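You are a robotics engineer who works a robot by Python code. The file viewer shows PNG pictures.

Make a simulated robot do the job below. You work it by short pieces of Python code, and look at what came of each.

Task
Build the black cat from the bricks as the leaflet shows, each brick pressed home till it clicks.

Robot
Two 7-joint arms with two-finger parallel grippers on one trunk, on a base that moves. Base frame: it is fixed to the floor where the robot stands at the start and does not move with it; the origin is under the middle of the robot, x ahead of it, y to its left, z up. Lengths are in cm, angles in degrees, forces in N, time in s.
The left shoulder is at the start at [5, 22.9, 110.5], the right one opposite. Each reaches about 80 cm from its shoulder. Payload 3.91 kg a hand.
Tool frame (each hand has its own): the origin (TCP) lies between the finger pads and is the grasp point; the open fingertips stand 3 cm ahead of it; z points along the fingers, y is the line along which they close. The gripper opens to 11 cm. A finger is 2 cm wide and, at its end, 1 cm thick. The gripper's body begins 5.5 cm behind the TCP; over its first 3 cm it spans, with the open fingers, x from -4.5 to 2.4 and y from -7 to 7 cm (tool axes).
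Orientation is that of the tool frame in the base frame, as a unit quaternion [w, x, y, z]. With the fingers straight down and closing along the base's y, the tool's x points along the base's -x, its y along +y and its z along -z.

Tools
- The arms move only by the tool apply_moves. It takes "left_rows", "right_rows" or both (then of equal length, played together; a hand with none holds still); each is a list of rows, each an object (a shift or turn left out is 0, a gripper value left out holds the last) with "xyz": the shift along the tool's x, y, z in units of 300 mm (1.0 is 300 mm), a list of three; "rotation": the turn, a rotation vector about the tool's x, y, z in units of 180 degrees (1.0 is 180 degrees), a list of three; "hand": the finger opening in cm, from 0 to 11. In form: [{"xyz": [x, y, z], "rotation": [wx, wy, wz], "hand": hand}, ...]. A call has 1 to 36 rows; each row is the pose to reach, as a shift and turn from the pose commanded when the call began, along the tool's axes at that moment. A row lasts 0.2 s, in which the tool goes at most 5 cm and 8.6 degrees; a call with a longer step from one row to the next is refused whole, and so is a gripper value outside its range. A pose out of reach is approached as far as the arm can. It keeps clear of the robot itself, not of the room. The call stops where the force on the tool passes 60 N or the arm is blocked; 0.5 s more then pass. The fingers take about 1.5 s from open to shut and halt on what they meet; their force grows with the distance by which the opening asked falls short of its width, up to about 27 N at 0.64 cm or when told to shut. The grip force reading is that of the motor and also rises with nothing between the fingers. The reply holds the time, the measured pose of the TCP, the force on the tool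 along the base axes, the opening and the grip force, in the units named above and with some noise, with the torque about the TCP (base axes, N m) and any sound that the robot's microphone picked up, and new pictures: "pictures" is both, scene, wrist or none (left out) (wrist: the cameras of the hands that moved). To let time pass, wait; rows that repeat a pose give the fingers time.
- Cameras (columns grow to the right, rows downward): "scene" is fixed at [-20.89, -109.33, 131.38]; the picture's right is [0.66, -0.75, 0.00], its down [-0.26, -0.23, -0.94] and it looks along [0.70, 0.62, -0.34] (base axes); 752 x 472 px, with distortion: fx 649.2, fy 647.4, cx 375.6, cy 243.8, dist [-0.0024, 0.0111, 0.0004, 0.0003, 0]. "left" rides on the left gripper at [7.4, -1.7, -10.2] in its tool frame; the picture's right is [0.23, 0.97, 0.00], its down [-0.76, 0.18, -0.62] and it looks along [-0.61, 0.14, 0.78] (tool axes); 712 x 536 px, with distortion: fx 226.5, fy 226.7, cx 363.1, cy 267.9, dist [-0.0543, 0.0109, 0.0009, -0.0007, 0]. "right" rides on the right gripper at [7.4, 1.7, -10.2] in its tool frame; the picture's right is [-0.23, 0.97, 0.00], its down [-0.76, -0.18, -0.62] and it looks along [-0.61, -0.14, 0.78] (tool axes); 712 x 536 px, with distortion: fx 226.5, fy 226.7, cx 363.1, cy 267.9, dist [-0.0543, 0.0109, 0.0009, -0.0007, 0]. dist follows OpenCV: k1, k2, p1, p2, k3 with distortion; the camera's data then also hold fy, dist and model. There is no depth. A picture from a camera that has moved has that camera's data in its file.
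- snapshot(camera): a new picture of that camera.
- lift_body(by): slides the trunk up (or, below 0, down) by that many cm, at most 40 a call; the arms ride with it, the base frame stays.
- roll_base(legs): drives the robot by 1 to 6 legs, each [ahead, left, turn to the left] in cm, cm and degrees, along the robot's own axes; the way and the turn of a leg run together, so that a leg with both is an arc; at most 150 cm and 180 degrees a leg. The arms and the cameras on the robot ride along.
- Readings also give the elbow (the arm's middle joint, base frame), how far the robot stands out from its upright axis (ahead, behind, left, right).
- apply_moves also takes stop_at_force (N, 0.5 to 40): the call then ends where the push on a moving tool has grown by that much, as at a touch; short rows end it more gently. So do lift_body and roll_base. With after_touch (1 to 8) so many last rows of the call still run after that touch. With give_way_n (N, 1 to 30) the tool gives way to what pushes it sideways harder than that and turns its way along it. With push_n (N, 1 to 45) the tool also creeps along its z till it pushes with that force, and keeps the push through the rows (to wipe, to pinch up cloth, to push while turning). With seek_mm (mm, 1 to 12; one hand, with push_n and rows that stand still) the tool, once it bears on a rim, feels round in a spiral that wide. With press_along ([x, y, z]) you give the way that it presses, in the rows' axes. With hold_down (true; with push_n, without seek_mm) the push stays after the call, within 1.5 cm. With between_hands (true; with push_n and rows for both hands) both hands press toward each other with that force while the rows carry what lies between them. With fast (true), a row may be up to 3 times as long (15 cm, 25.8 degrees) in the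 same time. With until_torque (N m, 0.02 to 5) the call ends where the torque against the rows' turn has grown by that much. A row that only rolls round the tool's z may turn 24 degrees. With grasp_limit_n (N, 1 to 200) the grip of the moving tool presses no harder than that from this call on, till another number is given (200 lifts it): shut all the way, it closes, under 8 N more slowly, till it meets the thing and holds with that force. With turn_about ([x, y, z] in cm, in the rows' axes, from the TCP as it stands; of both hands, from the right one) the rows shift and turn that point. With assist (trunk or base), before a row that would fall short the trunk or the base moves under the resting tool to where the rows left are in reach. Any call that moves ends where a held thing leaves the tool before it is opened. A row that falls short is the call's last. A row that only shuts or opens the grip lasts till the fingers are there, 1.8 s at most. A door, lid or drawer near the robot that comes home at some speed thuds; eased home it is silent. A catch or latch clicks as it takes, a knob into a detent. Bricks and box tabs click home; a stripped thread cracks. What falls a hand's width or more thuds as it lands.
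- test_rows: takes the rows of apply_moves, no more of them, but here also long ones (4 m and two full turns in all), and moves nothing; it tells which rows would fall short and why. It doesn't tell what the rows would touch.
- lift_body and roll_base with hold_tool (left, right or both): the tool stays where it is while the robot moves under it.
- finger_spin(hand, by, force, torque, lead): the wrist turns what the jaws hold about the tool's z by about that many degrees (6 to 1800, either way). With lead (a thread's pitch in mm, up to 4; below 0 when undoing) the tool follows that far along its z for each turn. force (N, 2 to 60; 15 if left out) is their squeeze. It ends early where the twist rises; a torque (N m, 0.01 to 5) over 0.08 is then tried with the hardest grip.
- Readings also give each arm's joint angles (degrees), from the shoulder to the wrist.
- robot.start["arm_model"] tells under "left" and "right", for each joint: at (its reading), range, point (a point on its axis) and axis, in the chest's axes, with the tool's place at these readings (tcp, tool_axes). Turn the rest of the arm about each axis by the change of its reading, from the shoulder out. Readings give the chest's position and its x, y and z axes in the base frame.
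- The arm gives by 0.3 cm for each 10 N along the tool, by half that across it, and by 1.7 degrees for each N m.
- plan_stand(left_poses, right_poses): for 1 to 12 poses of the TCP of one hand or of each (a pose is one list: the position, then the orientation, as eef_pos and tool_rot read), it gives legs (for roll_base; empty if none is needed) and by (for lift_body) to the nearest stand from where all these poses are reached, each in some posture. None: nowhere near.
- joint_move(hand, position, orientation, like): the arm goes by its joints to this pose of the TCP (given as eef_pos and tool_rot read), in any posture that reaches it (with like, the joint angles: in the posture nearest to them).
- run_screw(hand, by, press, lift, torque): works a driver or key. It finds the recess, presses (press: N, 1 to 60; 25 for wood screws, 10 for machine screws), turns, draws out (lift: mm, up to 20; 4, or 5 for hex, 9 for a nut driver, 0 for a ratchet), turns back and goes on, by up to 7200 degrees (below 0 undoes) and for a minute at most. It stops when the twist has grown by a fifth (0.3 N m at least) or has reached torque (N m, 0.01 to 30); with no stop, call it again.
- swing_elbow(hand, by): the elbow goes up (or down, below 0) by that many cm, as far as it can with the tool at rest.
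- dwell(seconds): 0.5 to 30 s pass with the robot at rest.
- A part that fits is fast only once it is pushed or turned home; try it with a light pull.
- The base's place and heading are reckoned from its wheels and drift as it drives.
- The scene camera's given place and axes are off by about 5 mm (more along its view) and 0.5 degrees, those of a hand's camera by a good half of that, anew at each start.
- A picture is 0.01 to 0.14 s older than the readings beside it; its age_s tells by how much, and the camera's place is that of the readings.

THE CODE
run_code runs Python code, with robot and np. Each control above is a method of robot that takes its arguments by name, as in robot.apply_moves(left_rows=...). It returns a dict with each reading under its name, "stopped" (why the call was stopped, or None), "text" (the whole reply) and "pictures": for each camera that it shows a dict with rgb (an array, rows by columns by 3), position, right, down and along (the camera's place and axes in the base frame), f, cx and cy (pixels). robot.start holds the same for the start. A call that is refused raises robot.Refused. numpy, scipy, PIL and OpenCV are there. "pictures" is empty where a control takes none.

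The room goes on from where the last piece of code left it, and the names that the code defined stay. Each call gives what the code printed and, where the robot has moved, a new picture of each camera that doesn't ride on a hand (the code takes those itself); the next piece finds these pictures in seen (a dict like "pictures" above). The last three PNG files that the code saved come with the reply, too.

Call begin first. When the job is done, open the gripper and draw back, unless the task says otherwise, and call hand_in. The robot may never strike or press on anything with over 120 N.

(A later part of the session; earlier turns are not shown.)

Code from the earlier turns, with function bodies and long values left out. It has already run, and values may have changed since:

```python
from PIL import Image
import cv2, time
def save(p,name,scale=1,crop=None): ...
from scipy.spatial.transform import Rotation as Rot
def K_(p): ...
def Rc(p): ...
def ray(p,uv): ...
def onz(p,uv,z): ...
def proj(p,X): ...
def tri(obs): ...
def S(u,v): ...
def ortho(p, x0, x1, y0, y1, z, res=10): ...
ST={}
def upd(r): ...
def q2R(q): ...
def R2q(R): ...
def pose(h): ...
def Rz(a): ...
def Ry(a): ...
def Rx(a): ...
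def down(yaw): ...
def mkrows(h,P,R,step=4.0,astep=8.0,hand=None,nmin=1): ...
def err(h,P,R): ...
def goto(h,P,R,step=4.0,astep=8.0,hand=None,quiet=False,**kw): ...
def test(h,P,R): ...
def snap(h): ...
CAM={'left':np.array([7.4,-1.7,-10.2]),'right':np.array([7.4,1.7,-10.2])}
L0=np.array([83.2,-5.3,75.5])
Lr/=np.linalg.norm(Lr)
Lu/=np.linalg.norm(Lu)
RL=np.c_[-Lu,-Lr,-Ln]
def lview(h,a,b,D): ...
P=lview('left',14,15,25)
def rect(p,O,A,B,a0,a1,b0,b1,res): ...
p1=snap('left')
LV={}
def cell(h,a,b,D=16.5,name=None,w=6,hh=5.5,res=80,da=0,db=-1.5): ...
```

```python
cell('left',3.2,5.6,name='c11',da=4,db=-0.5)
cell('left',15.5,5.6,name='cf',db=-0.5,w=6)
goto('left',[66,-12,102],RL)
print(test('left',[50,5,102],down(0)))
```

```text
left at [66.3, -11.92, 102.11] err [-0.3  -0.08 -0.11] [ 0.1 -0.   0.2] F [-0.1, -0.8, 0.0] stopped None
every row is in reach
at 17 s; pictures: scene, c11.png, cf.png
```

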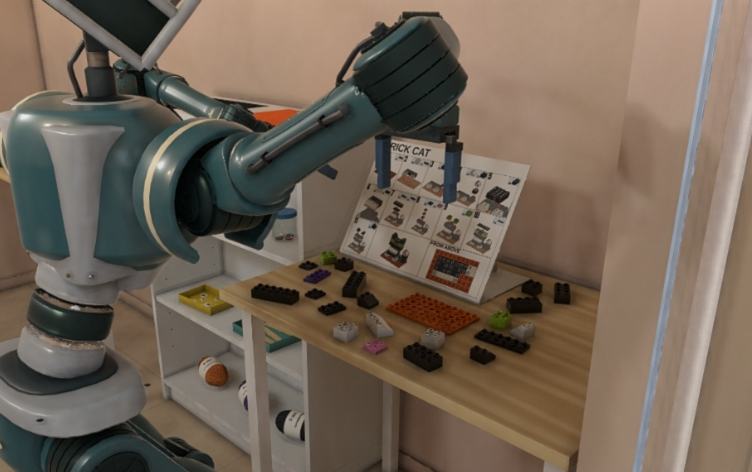

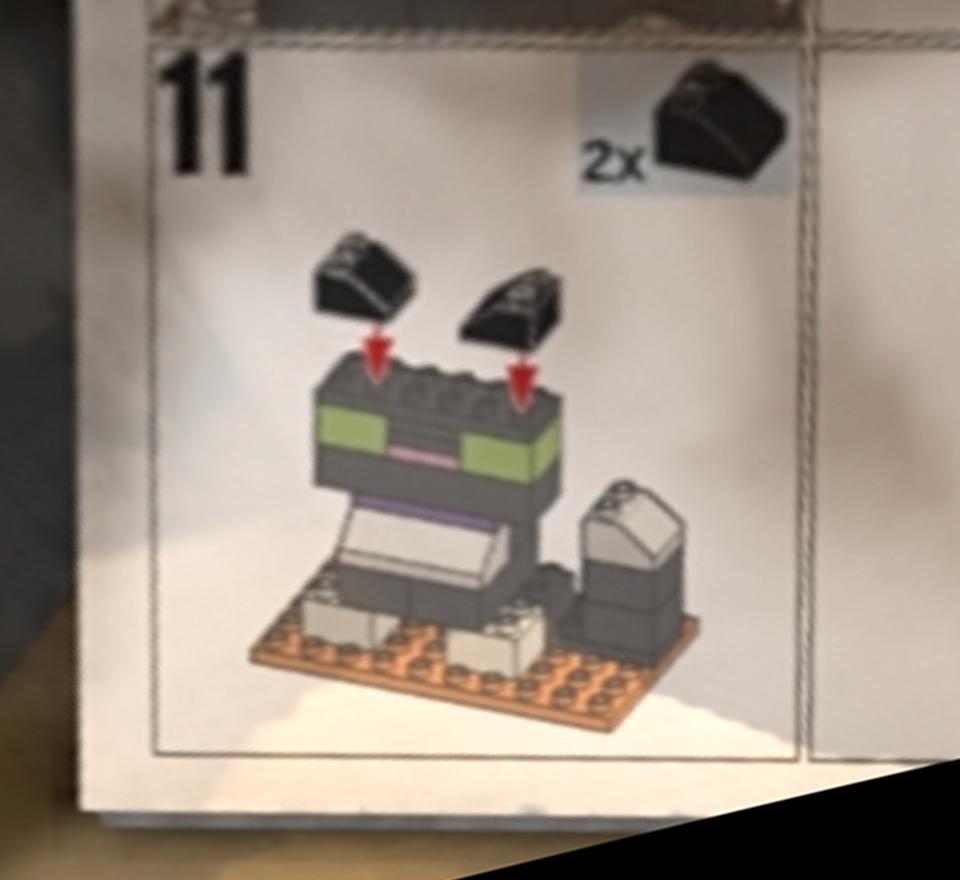

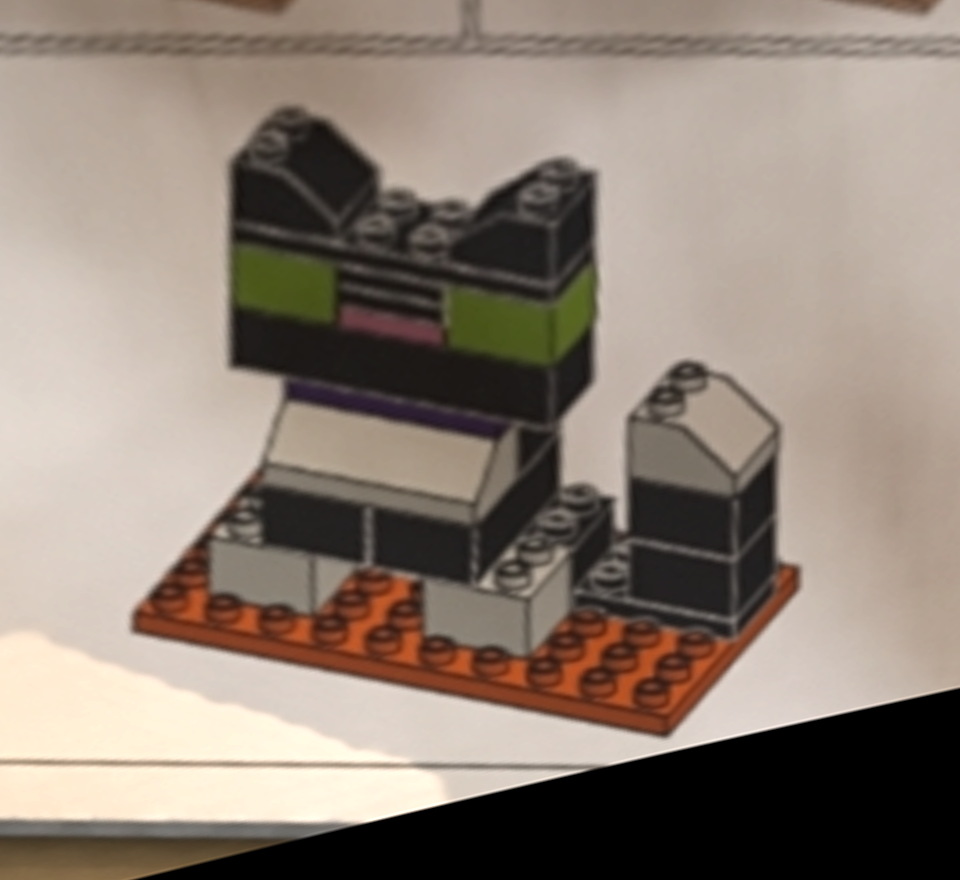

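```python
goto('left',[52,8,102],down(0))
P=lview('right',30,18,27); print(test('right',P,RL)); goto('right',P,RL)
cell('right',28.3,23.8,name='c4')
cell('right',36.9,23.8,name='c5')
cell('right',32.6,5.6,name='ca',db=-0.5,w=7)
```

```text
left at [51.65, 7.92, 102.12] err [ 0.35  0.08 -0.12] [ 0.3 -0.3 -0.1] F [-0.4, -0.2, -0.4] stopped None
every row is in reach
right at [80.81, -36.79, 106.0] err [ 0.18 -0.15 -0.06] [-0.  -0.2  0.1] F [0.7, -0.1, -0.3] stopped None
right hand would fall short: row 1, 2, 3 (row 1: joint 1, 2 at its end (1 is at the shoulder); short by 2.9 cm and 0.0 degrees; another posture of the arm reaches the last pose; with assist the robot looks for a place from which the rows are in reach)
right hand would fall short: row 2, 3, 4 (row 2: joint 1, 2 at its end (1 is at the shoulder); short by 1.2 cm and 0.0 degrees; another posture of the arm reaches the last pose; with assist the robot looks for a place from which the rows are in reach)
right hand would fall short: row 2, 3, 4, 5 (row 2: joint 1, 2 at its end (1 is at the shoulder); short by 2.3 cm and 0.0 degrees; another posture of the arm reaches the last pose; with assist the robot looks for a place from which the rows are in reach)
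at 22 s; pictures: scene
```

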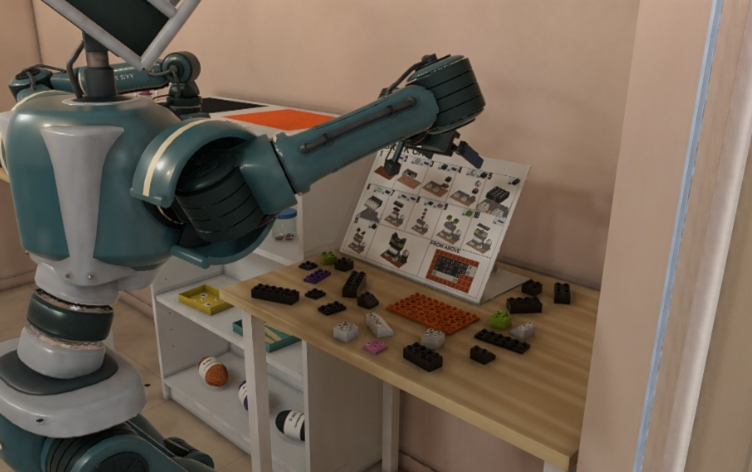

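```python
from scipy.optimize import least_squares
AM=robot.start['arm_model']
def fk(h,q,full=False):
    m=AM[h];R=np.eye(3);t=np.zeros(3);pts=[]
    for i in range(7):
        a=np.array(m['axis'][i]);a=a/np.linalg.norm(a);p=np.array(m['point'][i])
        pts.append(R@p+t)
        Ri=Rot.from_rotvec(a*np.radians(q[i]-m['at'][i])).as_matrix()
        t=t+R@(p-Ri@p);R=R@Ri
    C=np.array(ST['chest axes']).T;c=np.array(ST['chest position'])
    P=C@(R@np.array(m['tcp'])+t)+c; Rt=C@R@np.array(m['tool_axes']).T
    if full: return P,Rt,[C@x+c for x in pts]
    return P,Rt
for h in('left','right'):
    print(ST[h+'_joint angles'],fk(h,ST[h+'_joint angles'])[0],ST[h+'_eef_pos'],np.round(fk(h,ST[h+'_joint angles'])[1]-pose(h)[1],3).ravel())
def ik(h,P,R,q0,w=0.002):
    rg=np.array(AM[h]['range'])
    def f(q):
        p,r=fk(h,q); return np.r_[p-P,Rot.from_matrix(r@R.T).as_rotvec()*30,w*(q-q0)]
    s=least_squares(f,np.clip(q0,rg[:,0]+1,rg[:,1]-1),bounds=(rg[:,0],rg[:,1]))
    return s.x,np.linalg.norm(s.fun[:6])
qm=np.array([104.3,16.7,93.2,83.5,76.4,92.5,113.2]);print(fk('right',qm))
for q0 in (qm,np.array([60,40,45,80,30,90,30.]),np.array([60,40,45,80,30,90,-100.])):
  for P_,R_ in ((np.array([72,-41,80.]),down(0)),(np.array([72,-41,80.]),down(90)),(np.array([72,-41,80.]),down(-90)),(lview('right',30,18,27),RL)):
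    q,e=ik('right',P_,R_,q0);print(q.round(0),round(e,2),fk('right',q,True)[2][3])
```

```text
[120.8, 72.7, -101.9, 125.0, -72.1, 99.3, -127.1] [ 51.636   7.895 102.111] [51.67, 7.94, 102.09] [ 0.     0.001 -0.002  0.001  0.     0.     0.002  0.     0.   ]
[-63.1, 146.9, 63.9, 97.9, -129.2, 57.5, -94.9] [ 80.788 -36.796 105.927] [80.81, -36.79, 106.0] [ 0.002 -0.004  0.002 -0.002  0.     0.003 -0.001  0.     0.002]
(array([ 48.961, -82.582,  96.276]), array([[-0.847,  0.531,  0.038],
       [ 0.53 ,  0.837,  0.136],
       [ 0.041,  0.136, -0.99 ]]))
[105. -23. 147.  70.  52.  53. 154.] 1.84 [ 51.075 -33.42  116.494]
[105. -23. 147.  70.  52.  53.  64.] 1.83 [ 51.076 -33.42  116.489]
[108. -23. 147. 102. 109.  42. 172.] 14.69 [ 50.751 -33.421 117.843]
[132. -23. 147.  82. 103.  34. 107.] 9.75 [ 45.484 -33.431 128.374]
[105. -23. 147.  70.  52.  53. 154.] 1.84 [ 51.075 -33.42  116.494]
[ 44. -23.  26.  75. 144. 109.  72.] 0.0 [ 44.115 -33.231  90.936]
[108. -23. 147. 102. 109.  42. 172.] 14.69 [ 50.751 -33.421 117.843]
[132. -23. 147.  82. 103.  34. 107.] 9.75 [ 45.484 -33.431 128.374]
[  63.   31.  -67.   75. -114.   92. -140.] 0.0 [ 47.747 -58.78   98.673]
[105. -23. 147.  70.  52.  53.  64.] 1.83 [ 51.075 -33.42  116.49 ]
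[  44.  -23.   26.   75.  144.  109. -108.] 0.0 [ 44.098 -33.229  90.919]
[  74.   31.  -58.   97. -151.   82. -126.] 0.0 [ 49.395 -59.064 103.749]
at 22 s; pictures: none, as the robot has not moved
```

```python
qm=np.array([104.3,16.7,-93.2,83.5,-76.4,92.5,-113.2]);print(fk('right',qm))
for P_,R_ in ((np.array([72,-41,80.]),down(0)),(np.array([72,-41,80.]),down(90)),(np.array([72,-41,80.]),down(-90)),(np.array([72,-41,80.]),down(180)),(np.array([72,-41,100.]),down(0)),(np.array([54,-41,78.]),down(0)),(np.array([78,-8,78.]),down(0)),(np.array([88,-56,78.]),down(0)),(np.array([96,-56,78.]),down(0)),(lview('right',30,18,27),RL)):
    q,e=ik('right',P_,R_,qm);print(P_,q.round(0),round(e,2),fk('right',q,True)[2][3])
```

```text
(array([ 65.651, -24.747, 100.556]), array([[-1.   , -0.   , -0.001],
       [-0.   ,  1.   ,  0.001],
       [ 0.001,  0.001, -1.   ]]))
[ 72. -41.  80.] [  86.   32. -104.   75.  -89.   73. -136.] 0.0 [ 49.91  -59.401 107.821]
[ 72. -41.  80.] [ 110.   21. -147.  104. -107.   37. -172.] 12.39 [ 50.859 -54.742 118.802]
[ 72. -41.  80.] [  86.   32. -105.   75.  -89.   73.  -46.] 0.0 [ 49.933 -59.373 107.9  ]
[ 72. -41.  80.] [ 151.  -23. -147.  137. -143.   15. -172.] 29.83 [ 37.685 -31.448 134.253]
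[ 72. -41. 100.] [ 103.   34.  -95.   77.  -80.   94. -137.] 0.0 [ 48.947 -60.135 116.385]
[ 54. -41.  78.] [  85.   50. -111.  119. -106.   70. -107.] 0.0 [ 43.836 -67.211 107.676]
[78. -8. 78.] [  76.  -23.  -90.   18. -100.   74. -138.] 5.79 [ 49.631 -30.586 103.652]
[ 88. -56.  78.] [  79.   21.  -94.   25.  -90.   71. -172.] 6.41 [ 51.815 -53.77  104.512]
[ 96. -56.  78.] [  80.   17.  -96.   19.  -90.   66. -172.] 12.71 [ 52.452 -51.615 104.728]
[ 80.995 -36.938 105.938] [ 104.   36.  -98.   97. -135.   66. -104.] 0.0 [ 48.196 -61.347 116.356]
at 22 s; pictures: none, as the robot has not moved
```

```python
goto('right',[58,-48,110],down(0))
q,e=ik('right',np.array([58,-48,110]),down(0),qm);print(q,e)
r=upd(robot.joint_move(hand='right',position=[58,-48,110],orientation=R2q(down(0)),like=[float(x) for x in q]));print(r['text'])
```

```text
right at [58.03, -48.35, 109.87] err [-0.03  0.35  0.13] [ 0.2  0.5 -0.5] F [-0.1, -0.2, -0.5] stopped None
[ 114.939   56.792  -86.548  105.903  -69.328  109.134 -126.828] 0.0005199794868210968
t: 29.3
left_eef_pos: [51.83, 7.79, 102.1]
left_tool_rot: [-0.002, -0.002, 1.0, -0.001]
left_force: [0.3, 0.3, 1.1]
left_moment: [-0.04, -0.03, -0.01]
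left_gripper_width: 10.99
left_grasp_force: 0.1
left_joint angles: [121.8, 72.7, -103.5, 125.2, -72.3, 98.6, -127.2]
left_elbow: [32.32, 30.01, 116.0]
right_eef_pos: [58.09, -48.06, 110.02]
right_tool_rot: [-0.001, 0.0, 1.0, 0.001]
right_force: [-0.4, -0.7, 0.0]
right_moment: [-0.05, 0.0, -0.02]
right_gripper_width: 10.98
right_grasp_force: 0.1
right_joint angles: [115.4, 56.9, -87.2, 106.0, -69.0, 108.8, -126.9]
right_elbow: [39.69, -69.35, 118.85]
trunk travel left (down, up): [-32.5, 17.8]
robot x, y, heading: [17.94, -21.69, -0.0]
stands out: [45.0, 29.5, 58.4, 54.1]
chest position: [17.8, -21.71, 110.58]
chest axes: [[1.0, 0.0019, 0.0], [-0.0019, 1.0, 0.0], [0.0, 0.0, 1.0]]
at 29 s; pictures: scene
```

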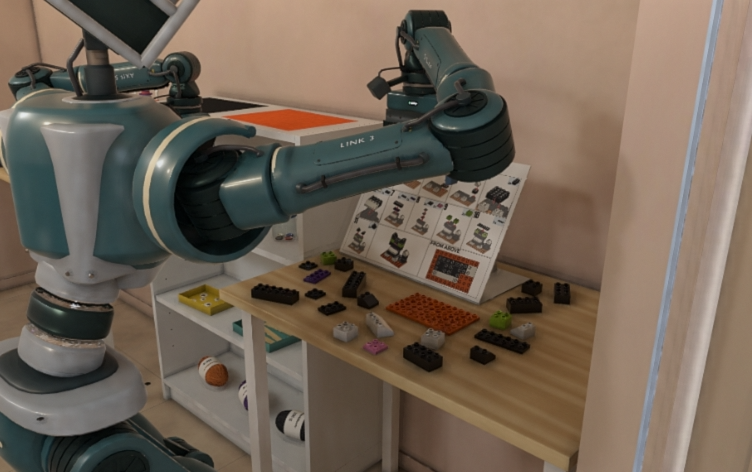

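```python
P=lview('right',30,18,27); goto('right',P,RL)
cell('right',28.3,23.8,name='c4')
cell('right',36.9,23.8,name='c5')
cell('right',32.6,5.6,name='ca',db=-0.5,w=7)
```

```text
right at [80.9, -36.87, 105.92] err [ 0.09 -0.07  0.02] [ 0.   0.1 -0.1] F [-1.1, -0.9, 0.4] stopped None
right at [91.94, -44.08, 104.42] err [-0.03 -0.19 -0.33] [ 0.   0.1 -0.1] F [0.2, -0.3, 0.2] stopped None
at 35 s; pictures: scene, c4.png, c5.png, ca.png
```

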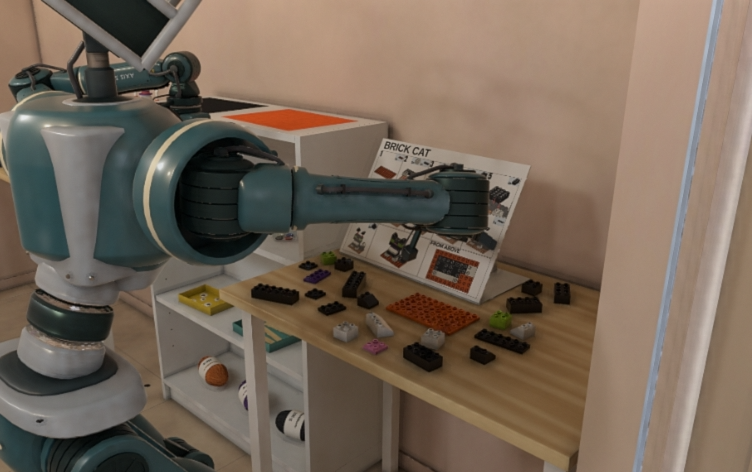

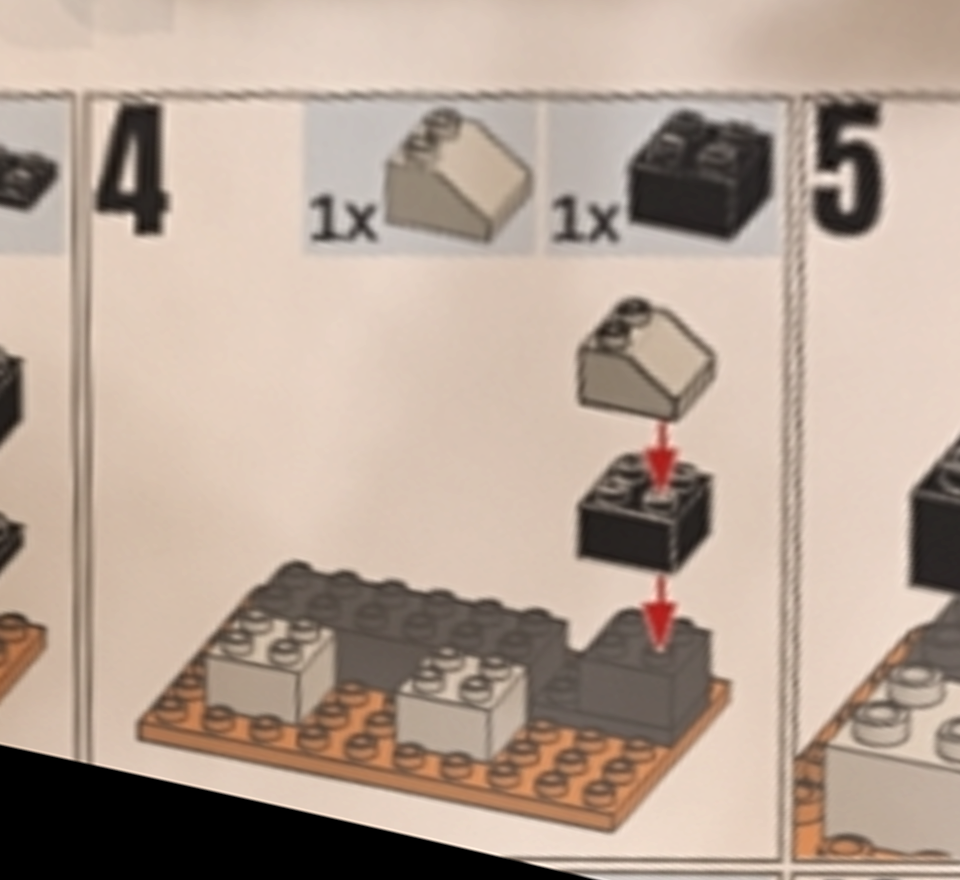

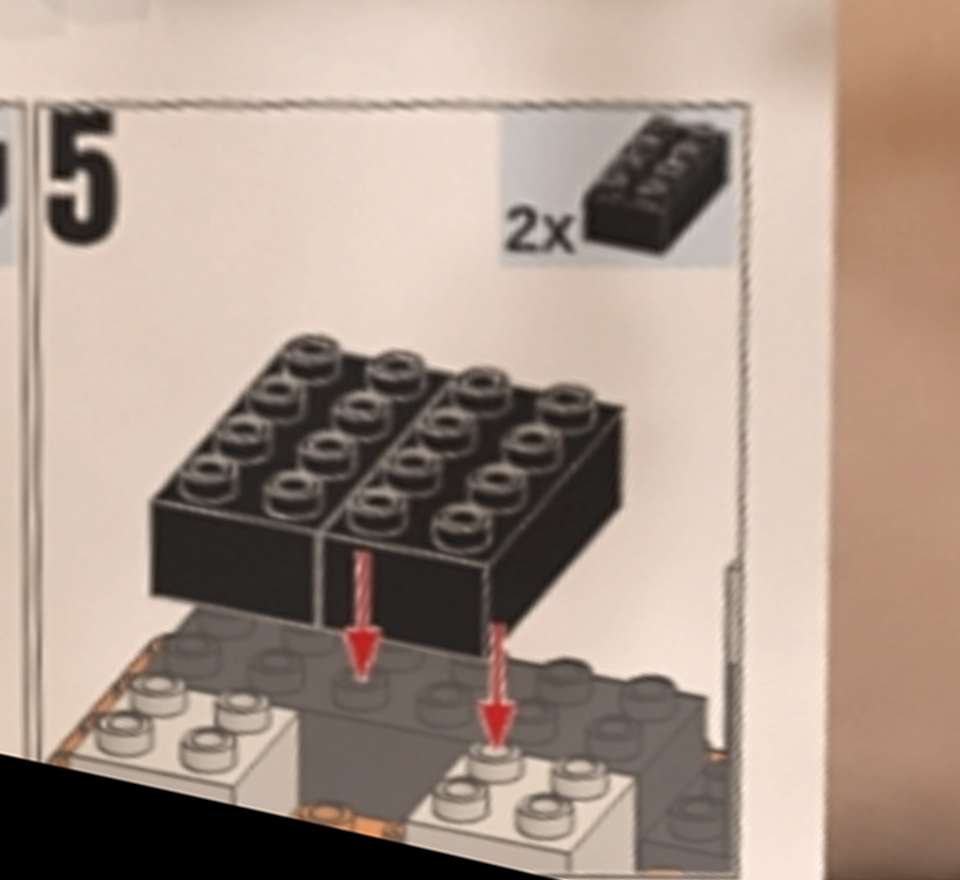

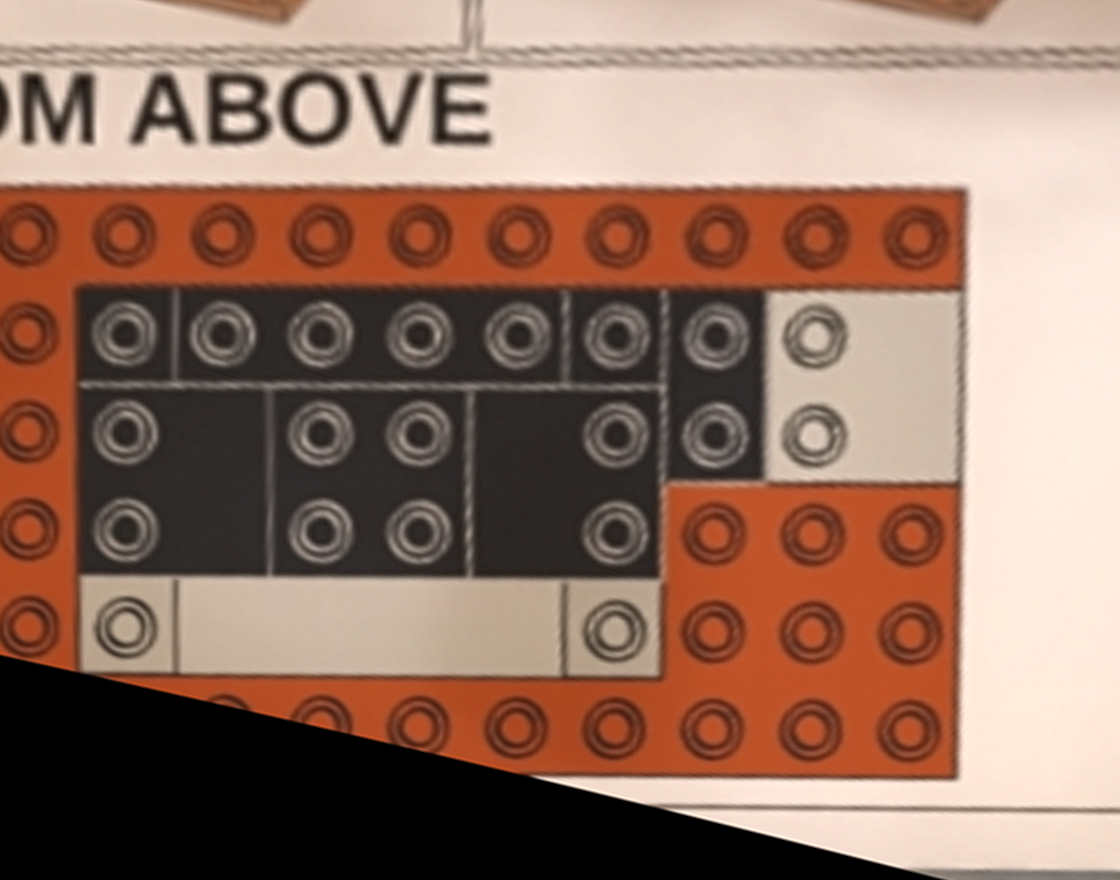

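```python
cell('right',28.3,14.6,name='c9')
cell('right',36.9,14.6,name='c10')
goto('right',lview('right',32,16,28),RL)
goto('right',[68,-42,98],down(0))
pr=snap('right');save(pr,'r.png',1.5)
```

```text
right at [78.93, -38.96, 105.04] err [ 0.09  0.1  -0.28] [ 0.4 -0.2 -0.1] F [0.2, -0.4, -0.9] stopped None
right at [68.11, -41.96, 97.81] err [-0.11 -0.04  0.19] [-0.3  0.1  0.1] F [1.2, 0.5, -0.3] stopped None
at 41 s; pictures: scene, c9.png, c10.png, r.png
```

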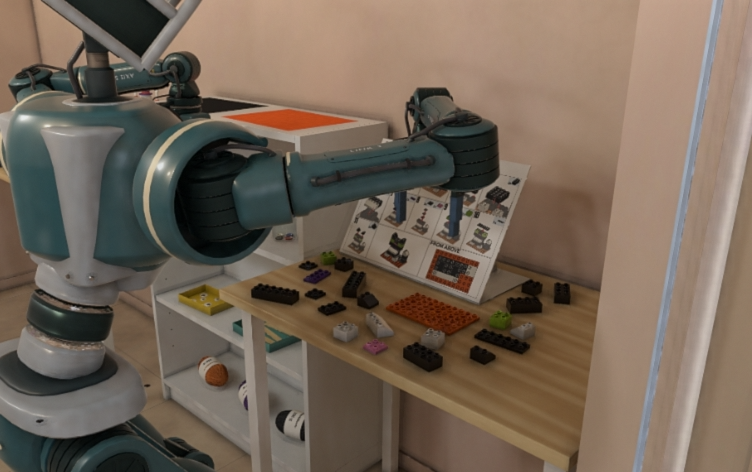

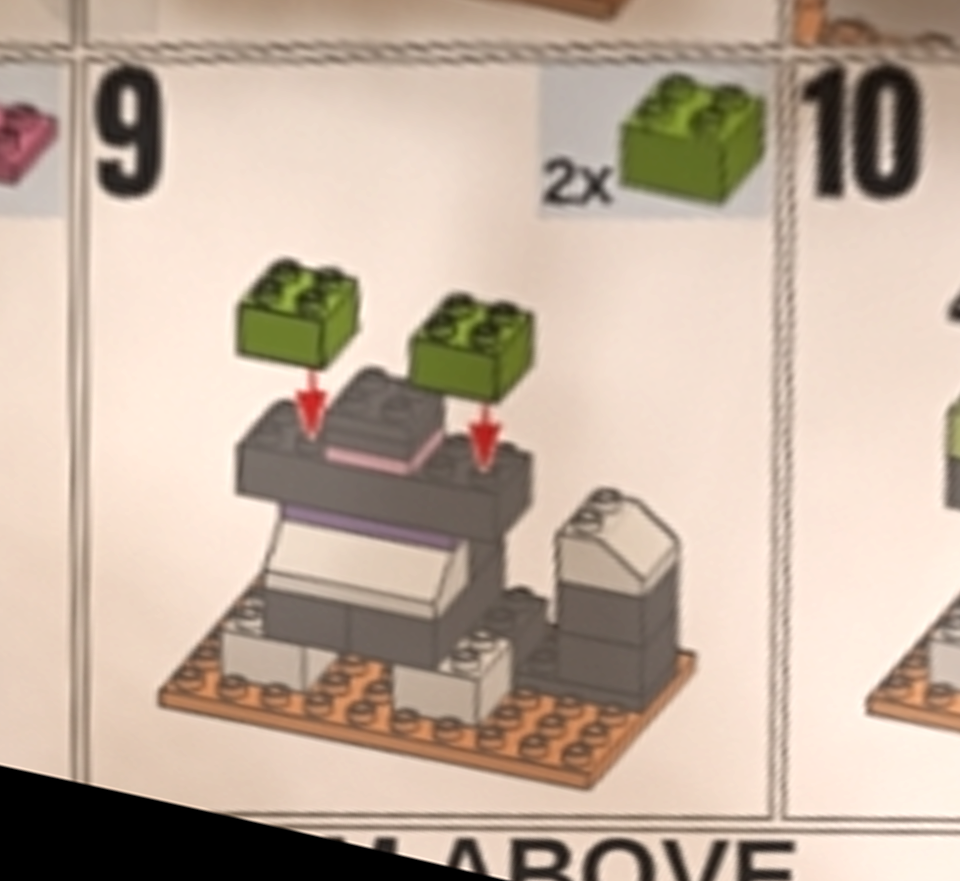

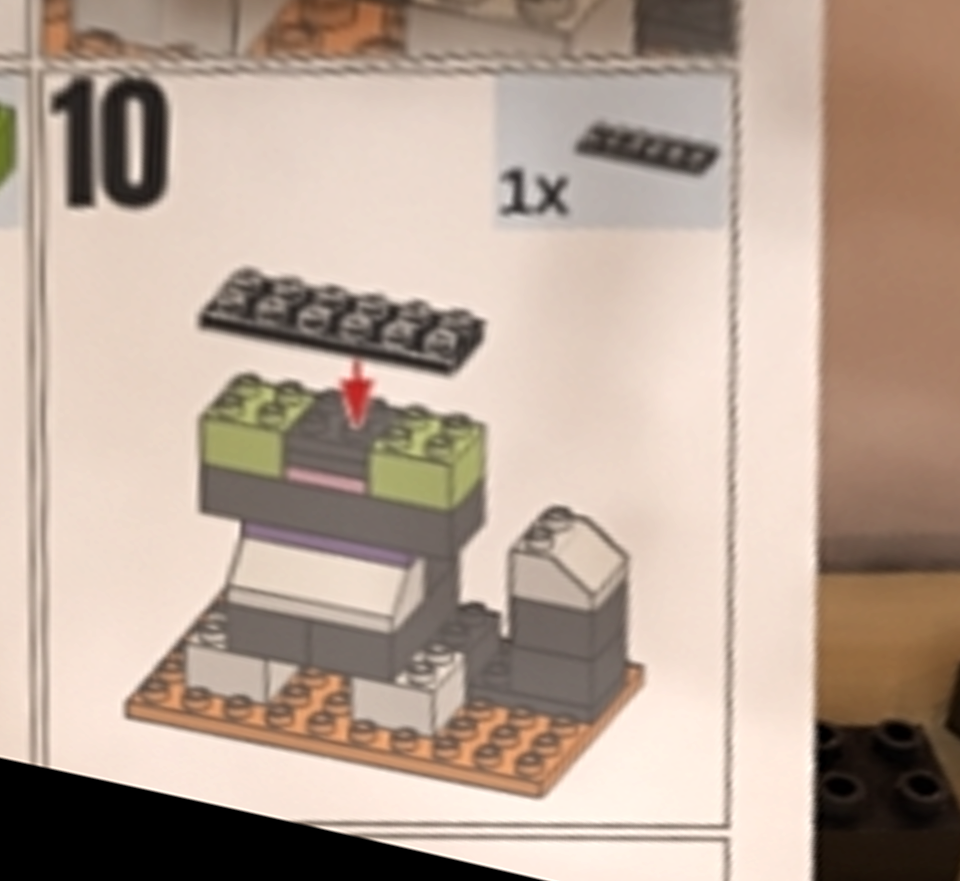

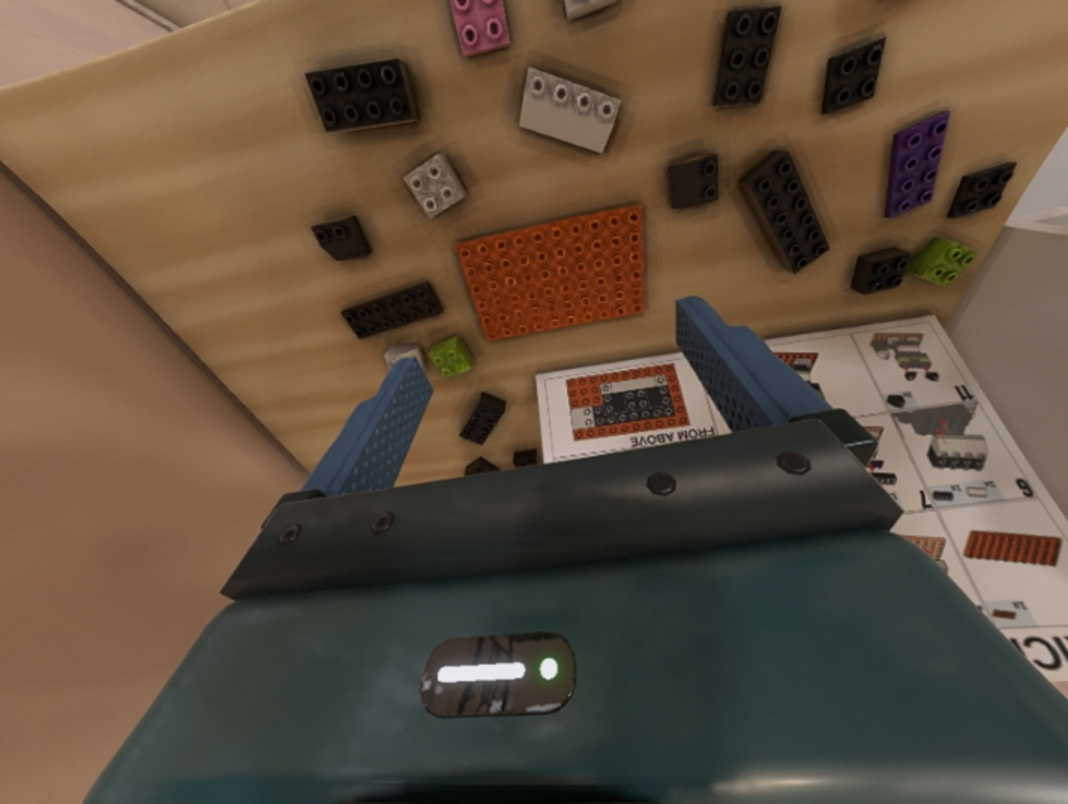

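```python
def snapn(h,n=3):
    ims=[snap(h) for i in range(n)]
    p=ims[-1]; p['rgb']=np.mean([q['rgb'] for q in ims],0).round().astype(np.uint8); return p
def look(h,P,R,n=3,**kw):
    goto(h,P,R,quiet=True,**kw); upd(robot.dwell(seconds=0.5)); return snapn(h,n)
CV=[]
CV.append(look('right',[74,-41.5,84],down(0)))
p=CV[-1];print(p['tcp'],p['position'],p['R'].T@(p['position']-p['tcp']),Rc(p)@p['R'])
save(p,'r.png',2.5,(130,0,600,330))
Image.fromarray(ortho(p,64,80,-52,-31,76.1,50)).save('o.png')
```

```text
right at [73.91, -41.36, 83.67] err [ 0.09 -0.14  0.33] [ 0.  -0.2  0.1] F [-1.6, 0.5, 0.2] stopped None
[ 73.92 -41.38  83.71] [ 66.69 -39.72  94.1 ] [  7.275   1.645 -10.361] [[-0.228  0.974 -0.001]
 [-0.761 -0.179 -0.623]
 [-0.607 -0.142  0.782]]
at 43 s; pictures: scene, r.png, o.png
```

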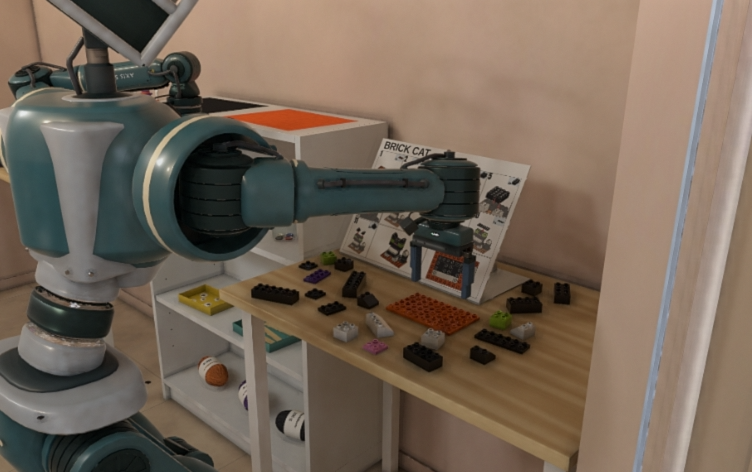

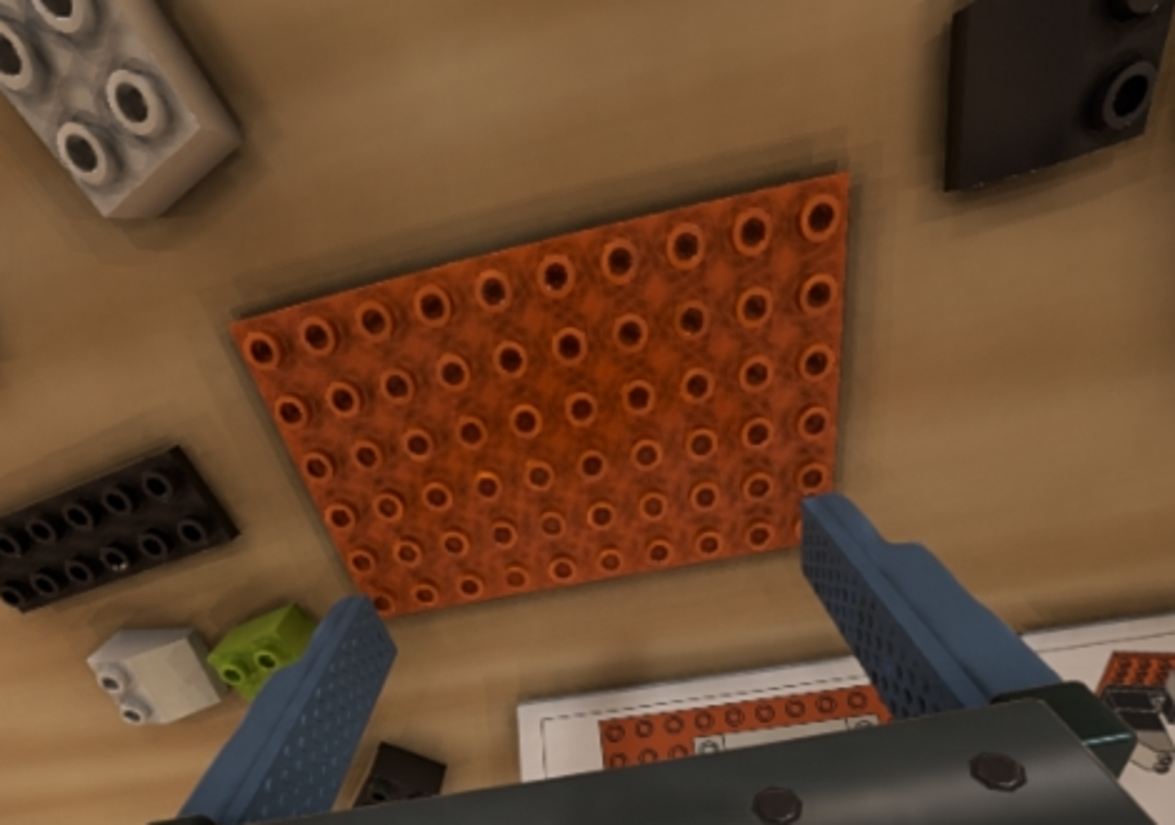

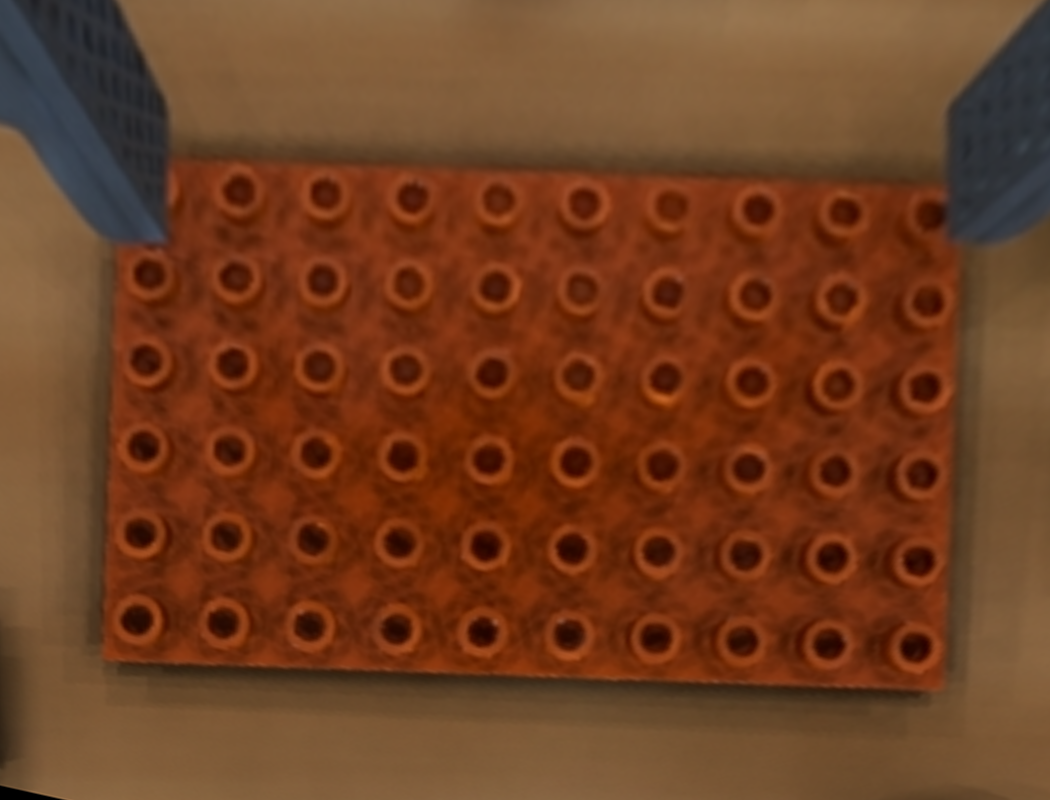

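```python
def vlook(h,P,R):
    t=test(h,P,R)
    if 'every row' not in t: print(t);return
    p=look(h,P,R);CV.append(p);print(p['tcp'],(p['R'].T@(p['position']-p['tcp'])).round(2),ST[h+'_joint angles'])
vlook('right',[75,-41.5,92],down(0))
vlook('right',[73,-41.5,86],Ry(-20)@down(0))
vlook('right',[73,-42,85],down(-45))
vlook('right',[72,-43,85],down(-90))
vlook('right',[72,-47,85],down(-90))
vlook('right',[72,-44,92],down(-90))
vlook('right',[70,-42,85],down(-135))
vlook('right',[69,-41.5,85],down(-180))
vlook('right',[68,-41.5,91],down(-180))
vlook('right',[70,-40,85],down(-225))
vlook('right',[72,-39,85],down(-270))
```

```text
[ 74.95 -41.56  92.17] [  7.22   1.65 -10.31] [93.1, 31.2, -94.9, 70.3, -86.6, 87.8, -141.1]
[ 73.14 -41.46  85.94] [  7.31   1.67 -10.21] [90.2, 41.8, -101.8, 94.3, -107.5, 66.9, -122.3]
[ 72.97 -42.17  85.02] [  7.41   1.93 -10.33] [87.2, 34.2, -97.1, 76.1, -90.6, 81.1, -93.0]
[ 71.92 -42.8   85.08] [  7.43   1.93 -10.17] [86.7, 36.8, -96.2, 79.1, -91.0, 81.5, -47.3]
[ 72.09 -47.19  84.99] [  7.48   1.76 -10.21] [86.7, 41.3, -97.0, 78.5, -90.5, 80.6, -52.4]
[ 71.87 -43.76  92.05] [  7.29   1.93 -10.28] [93.1, 38.7, -93.9, 80.7, -87.3, 88.4, -48.1]
[ 70.17 -42.09  84.81] [  7.39   1.78 -10.32] [87.5, 38.5, -98.1, 84.9, -91.3, 80.0, 1.6]
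[ 68.88 -41.67  85.05] [  7.43   1.67 -10.23] [87.0, 39.5, -97.0, 88.5, -92.5, 81.0, 49.5]
[ 68.19 -41.44  90.95] [  7.42   1.69 -10.42] [93.5, 40.9, -95.5, 91.7, -87.4, 86.6, 50.7]
[ 69.87 -39.9   85.05] [  7.56   1.65 -10.31] [87.2, 35.7, -97.2, 84.5, -91.2, 81.3, 94.1]
[ 71.97 -39.05  84.91] [  7.32   1.48 -10.28] [88.1, 31.8, -98.7, 78.2, -89.4, 79.9, 136.4]
at 64 s; pictures: scene
```

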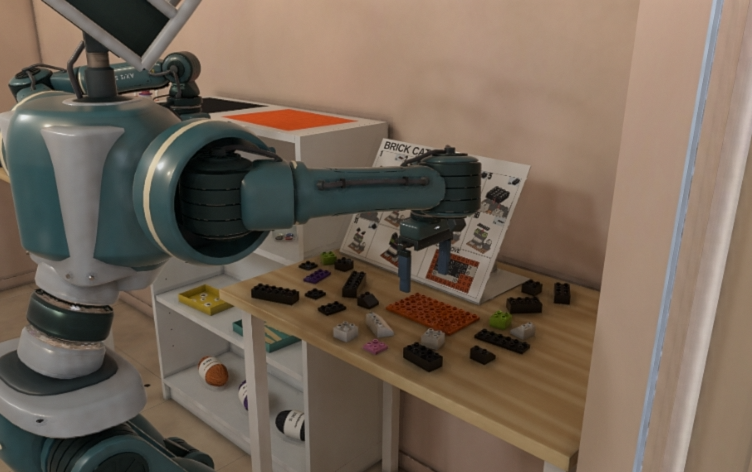

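```python
from scipy import ndimage as ndi
def ringT(res,ri=0.3,ro=0.5):
    n=int(0.56*res);yy,xx=np.mgrid[-n:n+1,-n:n+1]/res;r=np.hypot(xx,yy)
    sg=lambda x:1/(1+np.exp(-x/0.025))
    inner=sg(ri-r);ring=sg(ro-r)-inner
    T=ring/ring.sum()-inner/inner.sum()
    return T.astype(np.float32)
def findstuds(p,pts,rad=0.5,res=40,ch=None,ri=0.29,ro=0.47):
    T=ringT(res,ri,ro);out=[];sc=[]
    for X in pts:
        w=rad+0.6
        im=rect(p,np.array(X),np.array([1.,0,0]),np.array([0,1.,0]),-w,w+1e-6,-w-1e-6,w,res).astype(np.float32)
        g=im.mean(2) if ch is None else im[...,ch]
        if (im.sum(2)==0).mean()>0.05: out.append([np.nan]*3);sc.append(0);continue
        c=cv2.filter2D(np.log(g+8),-1,T)
        n=c.shape[0];yy,xx=np.mgrid[:c.shape[0],:c.shape[1]]
        m=np.hypot(xx/res-w,w-yy/res)<=rad
        cc=np.where(m,c,-9);i,j=np.unravel_index(cc.argmax(),c.shape)
        di=0.5*(c[i-1,j]-c[i+1,j])/(c[i-1,j]-2*c[i,j]+c[i+1,j]-1e-9);dj=0.5*(c[i,j-1]-c[i,j+1])/(c[i,j-1]-2*c[i,j]+c[i,j+1]-1e-9)
        di=np.clip(di,-1,1);dj=np.clip(dj,-1,1)
        out.append(np.array(X)+[(j+dj)/res-w,w-(i+di)/res,0]);sc.append(c[i,j])
    return np.array(out),np.array(sc)
ims=[ortho(CV[i],64,80,-52,-31,77.3,25) for i in (0,1,4,6,8,11)]
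Image.fromarray(np.vstack([np.hstack(ims[:3]),np.hstack(ims[3:])])).save('o.png')
```

```text
at 64 s; pictures: o.png
```

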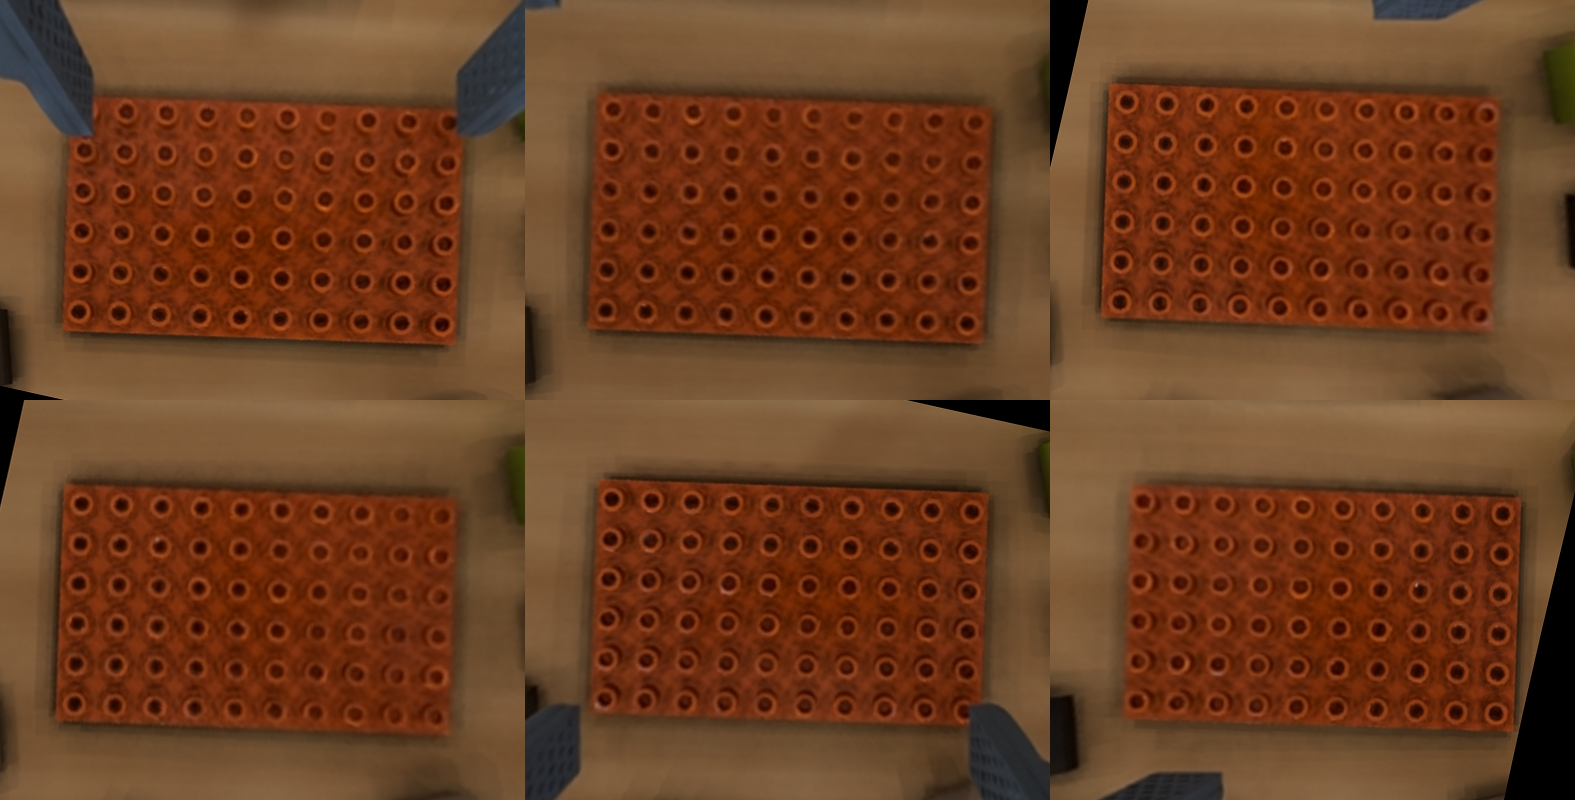

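```python
PIT=1.6
def gridpts(nc,nr):
    # local frame of a piece: u along columns (to the right), v along rows (to the back)
    return np.array([[(c-(nc-1)/2)*PIT,(r-(nr-1)/2)*PIT,0] for r in range(nr) for c in range(nc)])
def W(loc,x,y,z,th): # th: direction of u in base frame (deg)
    return np.array(loc)@Rz(th).T+[x,y,z]
G=gridpts(10,6)
OBS=[]
for p in CV:
    g=W(G,71.5,-41.4,77.3,-92)
    d,s=findstuds(p,g,0.7,ch=0)
    off=np.nanmedian(d-g,0); d,s=findstuds(p,g+off,0.25,ch=0)
    ok=(s>0.12)&(np.linalg.norm(d-g-off,axis=1)<0.2)
    uv=proj(p,d[ok]);X=G[ok]
    for it in range(2):
        _,rv,tv=cv2.solvePnP(X,uv,K_(p),np.array(p['dist']))
        e=np.linalg.norm(cv2.projectPoints(X,rv,tv,K_(p),np.array(p['dist']))[0][:,0]-uv,axis=1)
        k=e<max(0.4,3*np.median(e));X=X[k];uv=uv[k]
    OBS.append((X,uv));print(len(X),off.round(2),np.median(e).round(2))
RC0=Rc(CV[0])@CV[0]['R']
RC0=np.mean([Rc(p)@p['R'] for p in CV],0);U,_,V=np.linalg.svd(RC0);RC0=U@V;print(RC0)
def camfrom(p,x,mode):
    q=dict(p)
    if mode=='cam':
        Rm=Rc(p);Rt=Rm.T@RC0;pos=p['position']+Rt@x[:3]
    else:
        Rt=p['R'];pos=p['tcp']+Rt@(CAM['right']+x[:3])
    Rm=Rot.from_rotvec(np.radians(x[3:6])).as_matrix()@RC0@Rt.T
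    q['position']=pos;q['right'],q['down'],q['along']=Rm
    return q
for mode in('cam','tcp'):
    def f(x):
        return np.concatenate([(proj(camfrom(p,x,mode),W(X*x[10],*x[6:10]))-uv).ravel() for p,(X,uv) in zip(CV,OBS)])
    s=least_squares(f,[0,0,0,0,0,0,71.5,-41.4,77.3,-92,1.],loss='soft_l1')
    print(mode,s.x,np.sqrt(np.mean(s.fun**2)))
    for p,(X,uv) in zip(CV,OBS):
        q=camfrom(p,s.x,mode)
        t=least_squares(lambda y:(proj(q,W(X*s.x[10],*y))-uv).ravel(),s.x[6:10]);print('   ',(t.x-s.x[6:10]).round(2),np.sqrt(np.mean(t.fun**2)).round(2))
```

```text
59 [-0.18 -0.14  0.  ] 0.09
60 [-0.14 -0.19  0.  ] 0.08
60 [-0.33  0.    0.  ] 0.1
59 [-0.08  0.01  0.  ] 0.11
60 [0.17 0.28 0.  ] 0.08
51 [0.07 0.12 0.  ] 0.1
60 [0.11 0.08 0.  ] 0.09
59 [0.21 0.07 0.  ] 0.07
59 [ 0.29 -0.12  0.  ] 0.09
60 [ 0.37 -0.05  0.  ] 0.09
60 [ 0.34 -0.27  0.  ] 0.09
60 [ 0.21 -0.36  0.  ] 0.12
[[-0.227  0.974 -0.   ]
 [-0.761 -0.178 -0.623]
 [-0.607 -0.142  0.782]]
cam [ -0.227  -0.07    0.348  -0.13   -0.43    0.22   71.612 -41.511  76.815 -91.586   1.012] 0.7276348715951247
    [-0.07 -0.    0.11 -0.04] 0.09
    [-0.02 -0.03 -0.01 -0.11] 0.09
    [ 0.06  0.1  -0.11  0.07] 0.09
    [ 0.   -0.03  0.05 -0.07] 0.11
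    [ 0.08  0.11 -0.05 -0.04] 0.08
    [-0.05  0.   -0.03 -0.04] 0.09
    [ 0.04 -0.06 -0.08  0.01] 0.09
    [-0.04 -0.02  0.03  0.03] 0.07
    [-0.08 -0.03 -0.05  0.  ] 0.08
    [0.04 0.02 0.01 0.03] 0.07
    [ 0.04 -0.02  0.07 -0.04] 0.08
    [ 0.08  0.01 -0.06  0.09] 0.1
tcp [ -0.035  -0.113  -0.189   0.291  -0.826   0.443  71.468 -41.515  77.051 -91.191   1.025] 0.8399313361300699
    [-0.03  0.05  0.06 -0.01] 0.11
    [ 0.07  0.02 -0.11 -0.04] 0.1
    [ 0.03  0.05 -0.05  0.01] 0.15
    [ 0.06 -0.2   0.04  0.03] 0.12
    [-0.02  0.08  0.07 -0.14] 0.12
    [-0.05 -0.04  0.04  0.01] 0.14
    [-0.06  0.01 -0.16 -0.03] 0.11
    [ 0.05  0.    0.03 -0.02] 0.13
    [-0.02 -0.07  0.02 -0.1 ] 0.12
    [ 0.07 -0.03 -0.2   0.16] 0.1
    [ 0.    0.05  0.05 -0.01] 0.12
    [ 0.01 -0.03 -0.03  0.08] 0.16
at 64 s; pictures: none, as the robot has not moved
```

```python
def pnp(p,X,uv):
    _,rv,tv=cv2.solvePnP(np.ascontiguousarray(X),np.ascontiguousarray(uv),K_(p),np.array(p['dist']))
    R=cv2.Rodrigues(rv)[0]; return (-R.T@tv).ravel(),R   # camera position in the plate frame, rows=camera axes
def calib(views,obs,RC0,off0,x0):
    PN=[pnp(p,*o) for p,o in zip(views,obs)]
    def f(x,show=False):
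        Rp=Rz(x[9]);RC=Rot.from_rotvec(np.radians(x[3:6])).as_matrix()@RC0;out=[]
        for p,(c,R) in zip(views,PN):
            cw=Rp@c+x[6:9];Rw=R@Rp.T;Rt=Rw.T@RC;t=cw-Rt@x[:3]
            Rt2=Rc(p).T@RC0;t2=p['position']-Rt2@off0
            e=np.r_[t-p['tcp'],t-t2,Rot.from_matrix(Rt@p['R'].T).as_rotvec(degrees=True),Rot.from_matrix(Rt@Rt2.T).as_rotvec(degrees=True)]
            if show: print(e.round(2))
            out.append(e/np.r_[[0.08]*6,[0.15]*6])
        return np.concatenate(out)
    s=least_squares(f,np.r_[off0,0,0,0,x0]);f(s.x,True)
    print(s.x,np.sqrt(np.diag(np.linalg.inv(s.jac.T@s.jac))))
    return s.x
off0=np.array([7.39,1.72,-10.24])
xc=calib(CV,OBS,RC0,off0,[71.5,-41.4,77,-91.6])
```

```text
[ 0.09 -0.03  0.01 -0.02  0.05 -0.11 -0.18 -0.18 -0.01 -0.2  -0.18  0.02]
[ 0.1  -0.03 -0.04 -0.04  0.04 -0.09  0.03  0.12  0.05  0.02  0.    0.11]
[ 0.03 -0.08  0.07 -0.05 -0.08  0.1   0.04 -0.08  0.04 -0.09 -0.16 -0.1 ]
[ 0.02  0.18  0.03 -0.08  0.04 -0.06 -0.02 -0.15 -0.    0.05 -0.27  0.08]
[ 0.1  -0.09 -0.01 -0.13 -0.1   0.04 -0.11 -0.11  0.14  0.02 -0.1   0.04]
[ 0.05  0.11 -0.02 -0.    0.03  0.    0.05 -0.17 -0.03  0.16 -0.02  0.02]
[ 0.06 -0.09  0.04 -0.16  0.02 -0.01  0.09 -0.3   0.02  0.19 -0.27 -0.02]
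[ 0.05 -0.03  0.04  0.01  0.01 -0.04  0.07  0.01 -0.03  0.05 -0.01 -0.05]
[ 0.11  0.06  0.01  0.06  0.    0.03  0.21 -0.02  0.07  0.15  0.06 -0.02]
[-0.03  0.03  0.07 -0.07 -0.03 -0.11  0.16 -0.1  -0.17  0.07 -0.04 -0.05]
[ 0.07 -0.05 -0.   -0.11 -0.   -0.08  0.13 -0.18  0.02  0.03 -0.16  0.03]
[ 0.1   0.04  0.08 -0.13 -0.02  0.05 -0.04  0.08 -0.08 -0.    0.05 -0.1 ]
[  7.064   1.616 -10.041  -0.21   -0.322   0.01   71.563 -41.503  77.148 -91.828] [0.02  0.031 0.182 0.031 0.193 0.229 0.018 0.017 0.182 0.298]
at 64 s; pictures: none, as the robot has not moved
```

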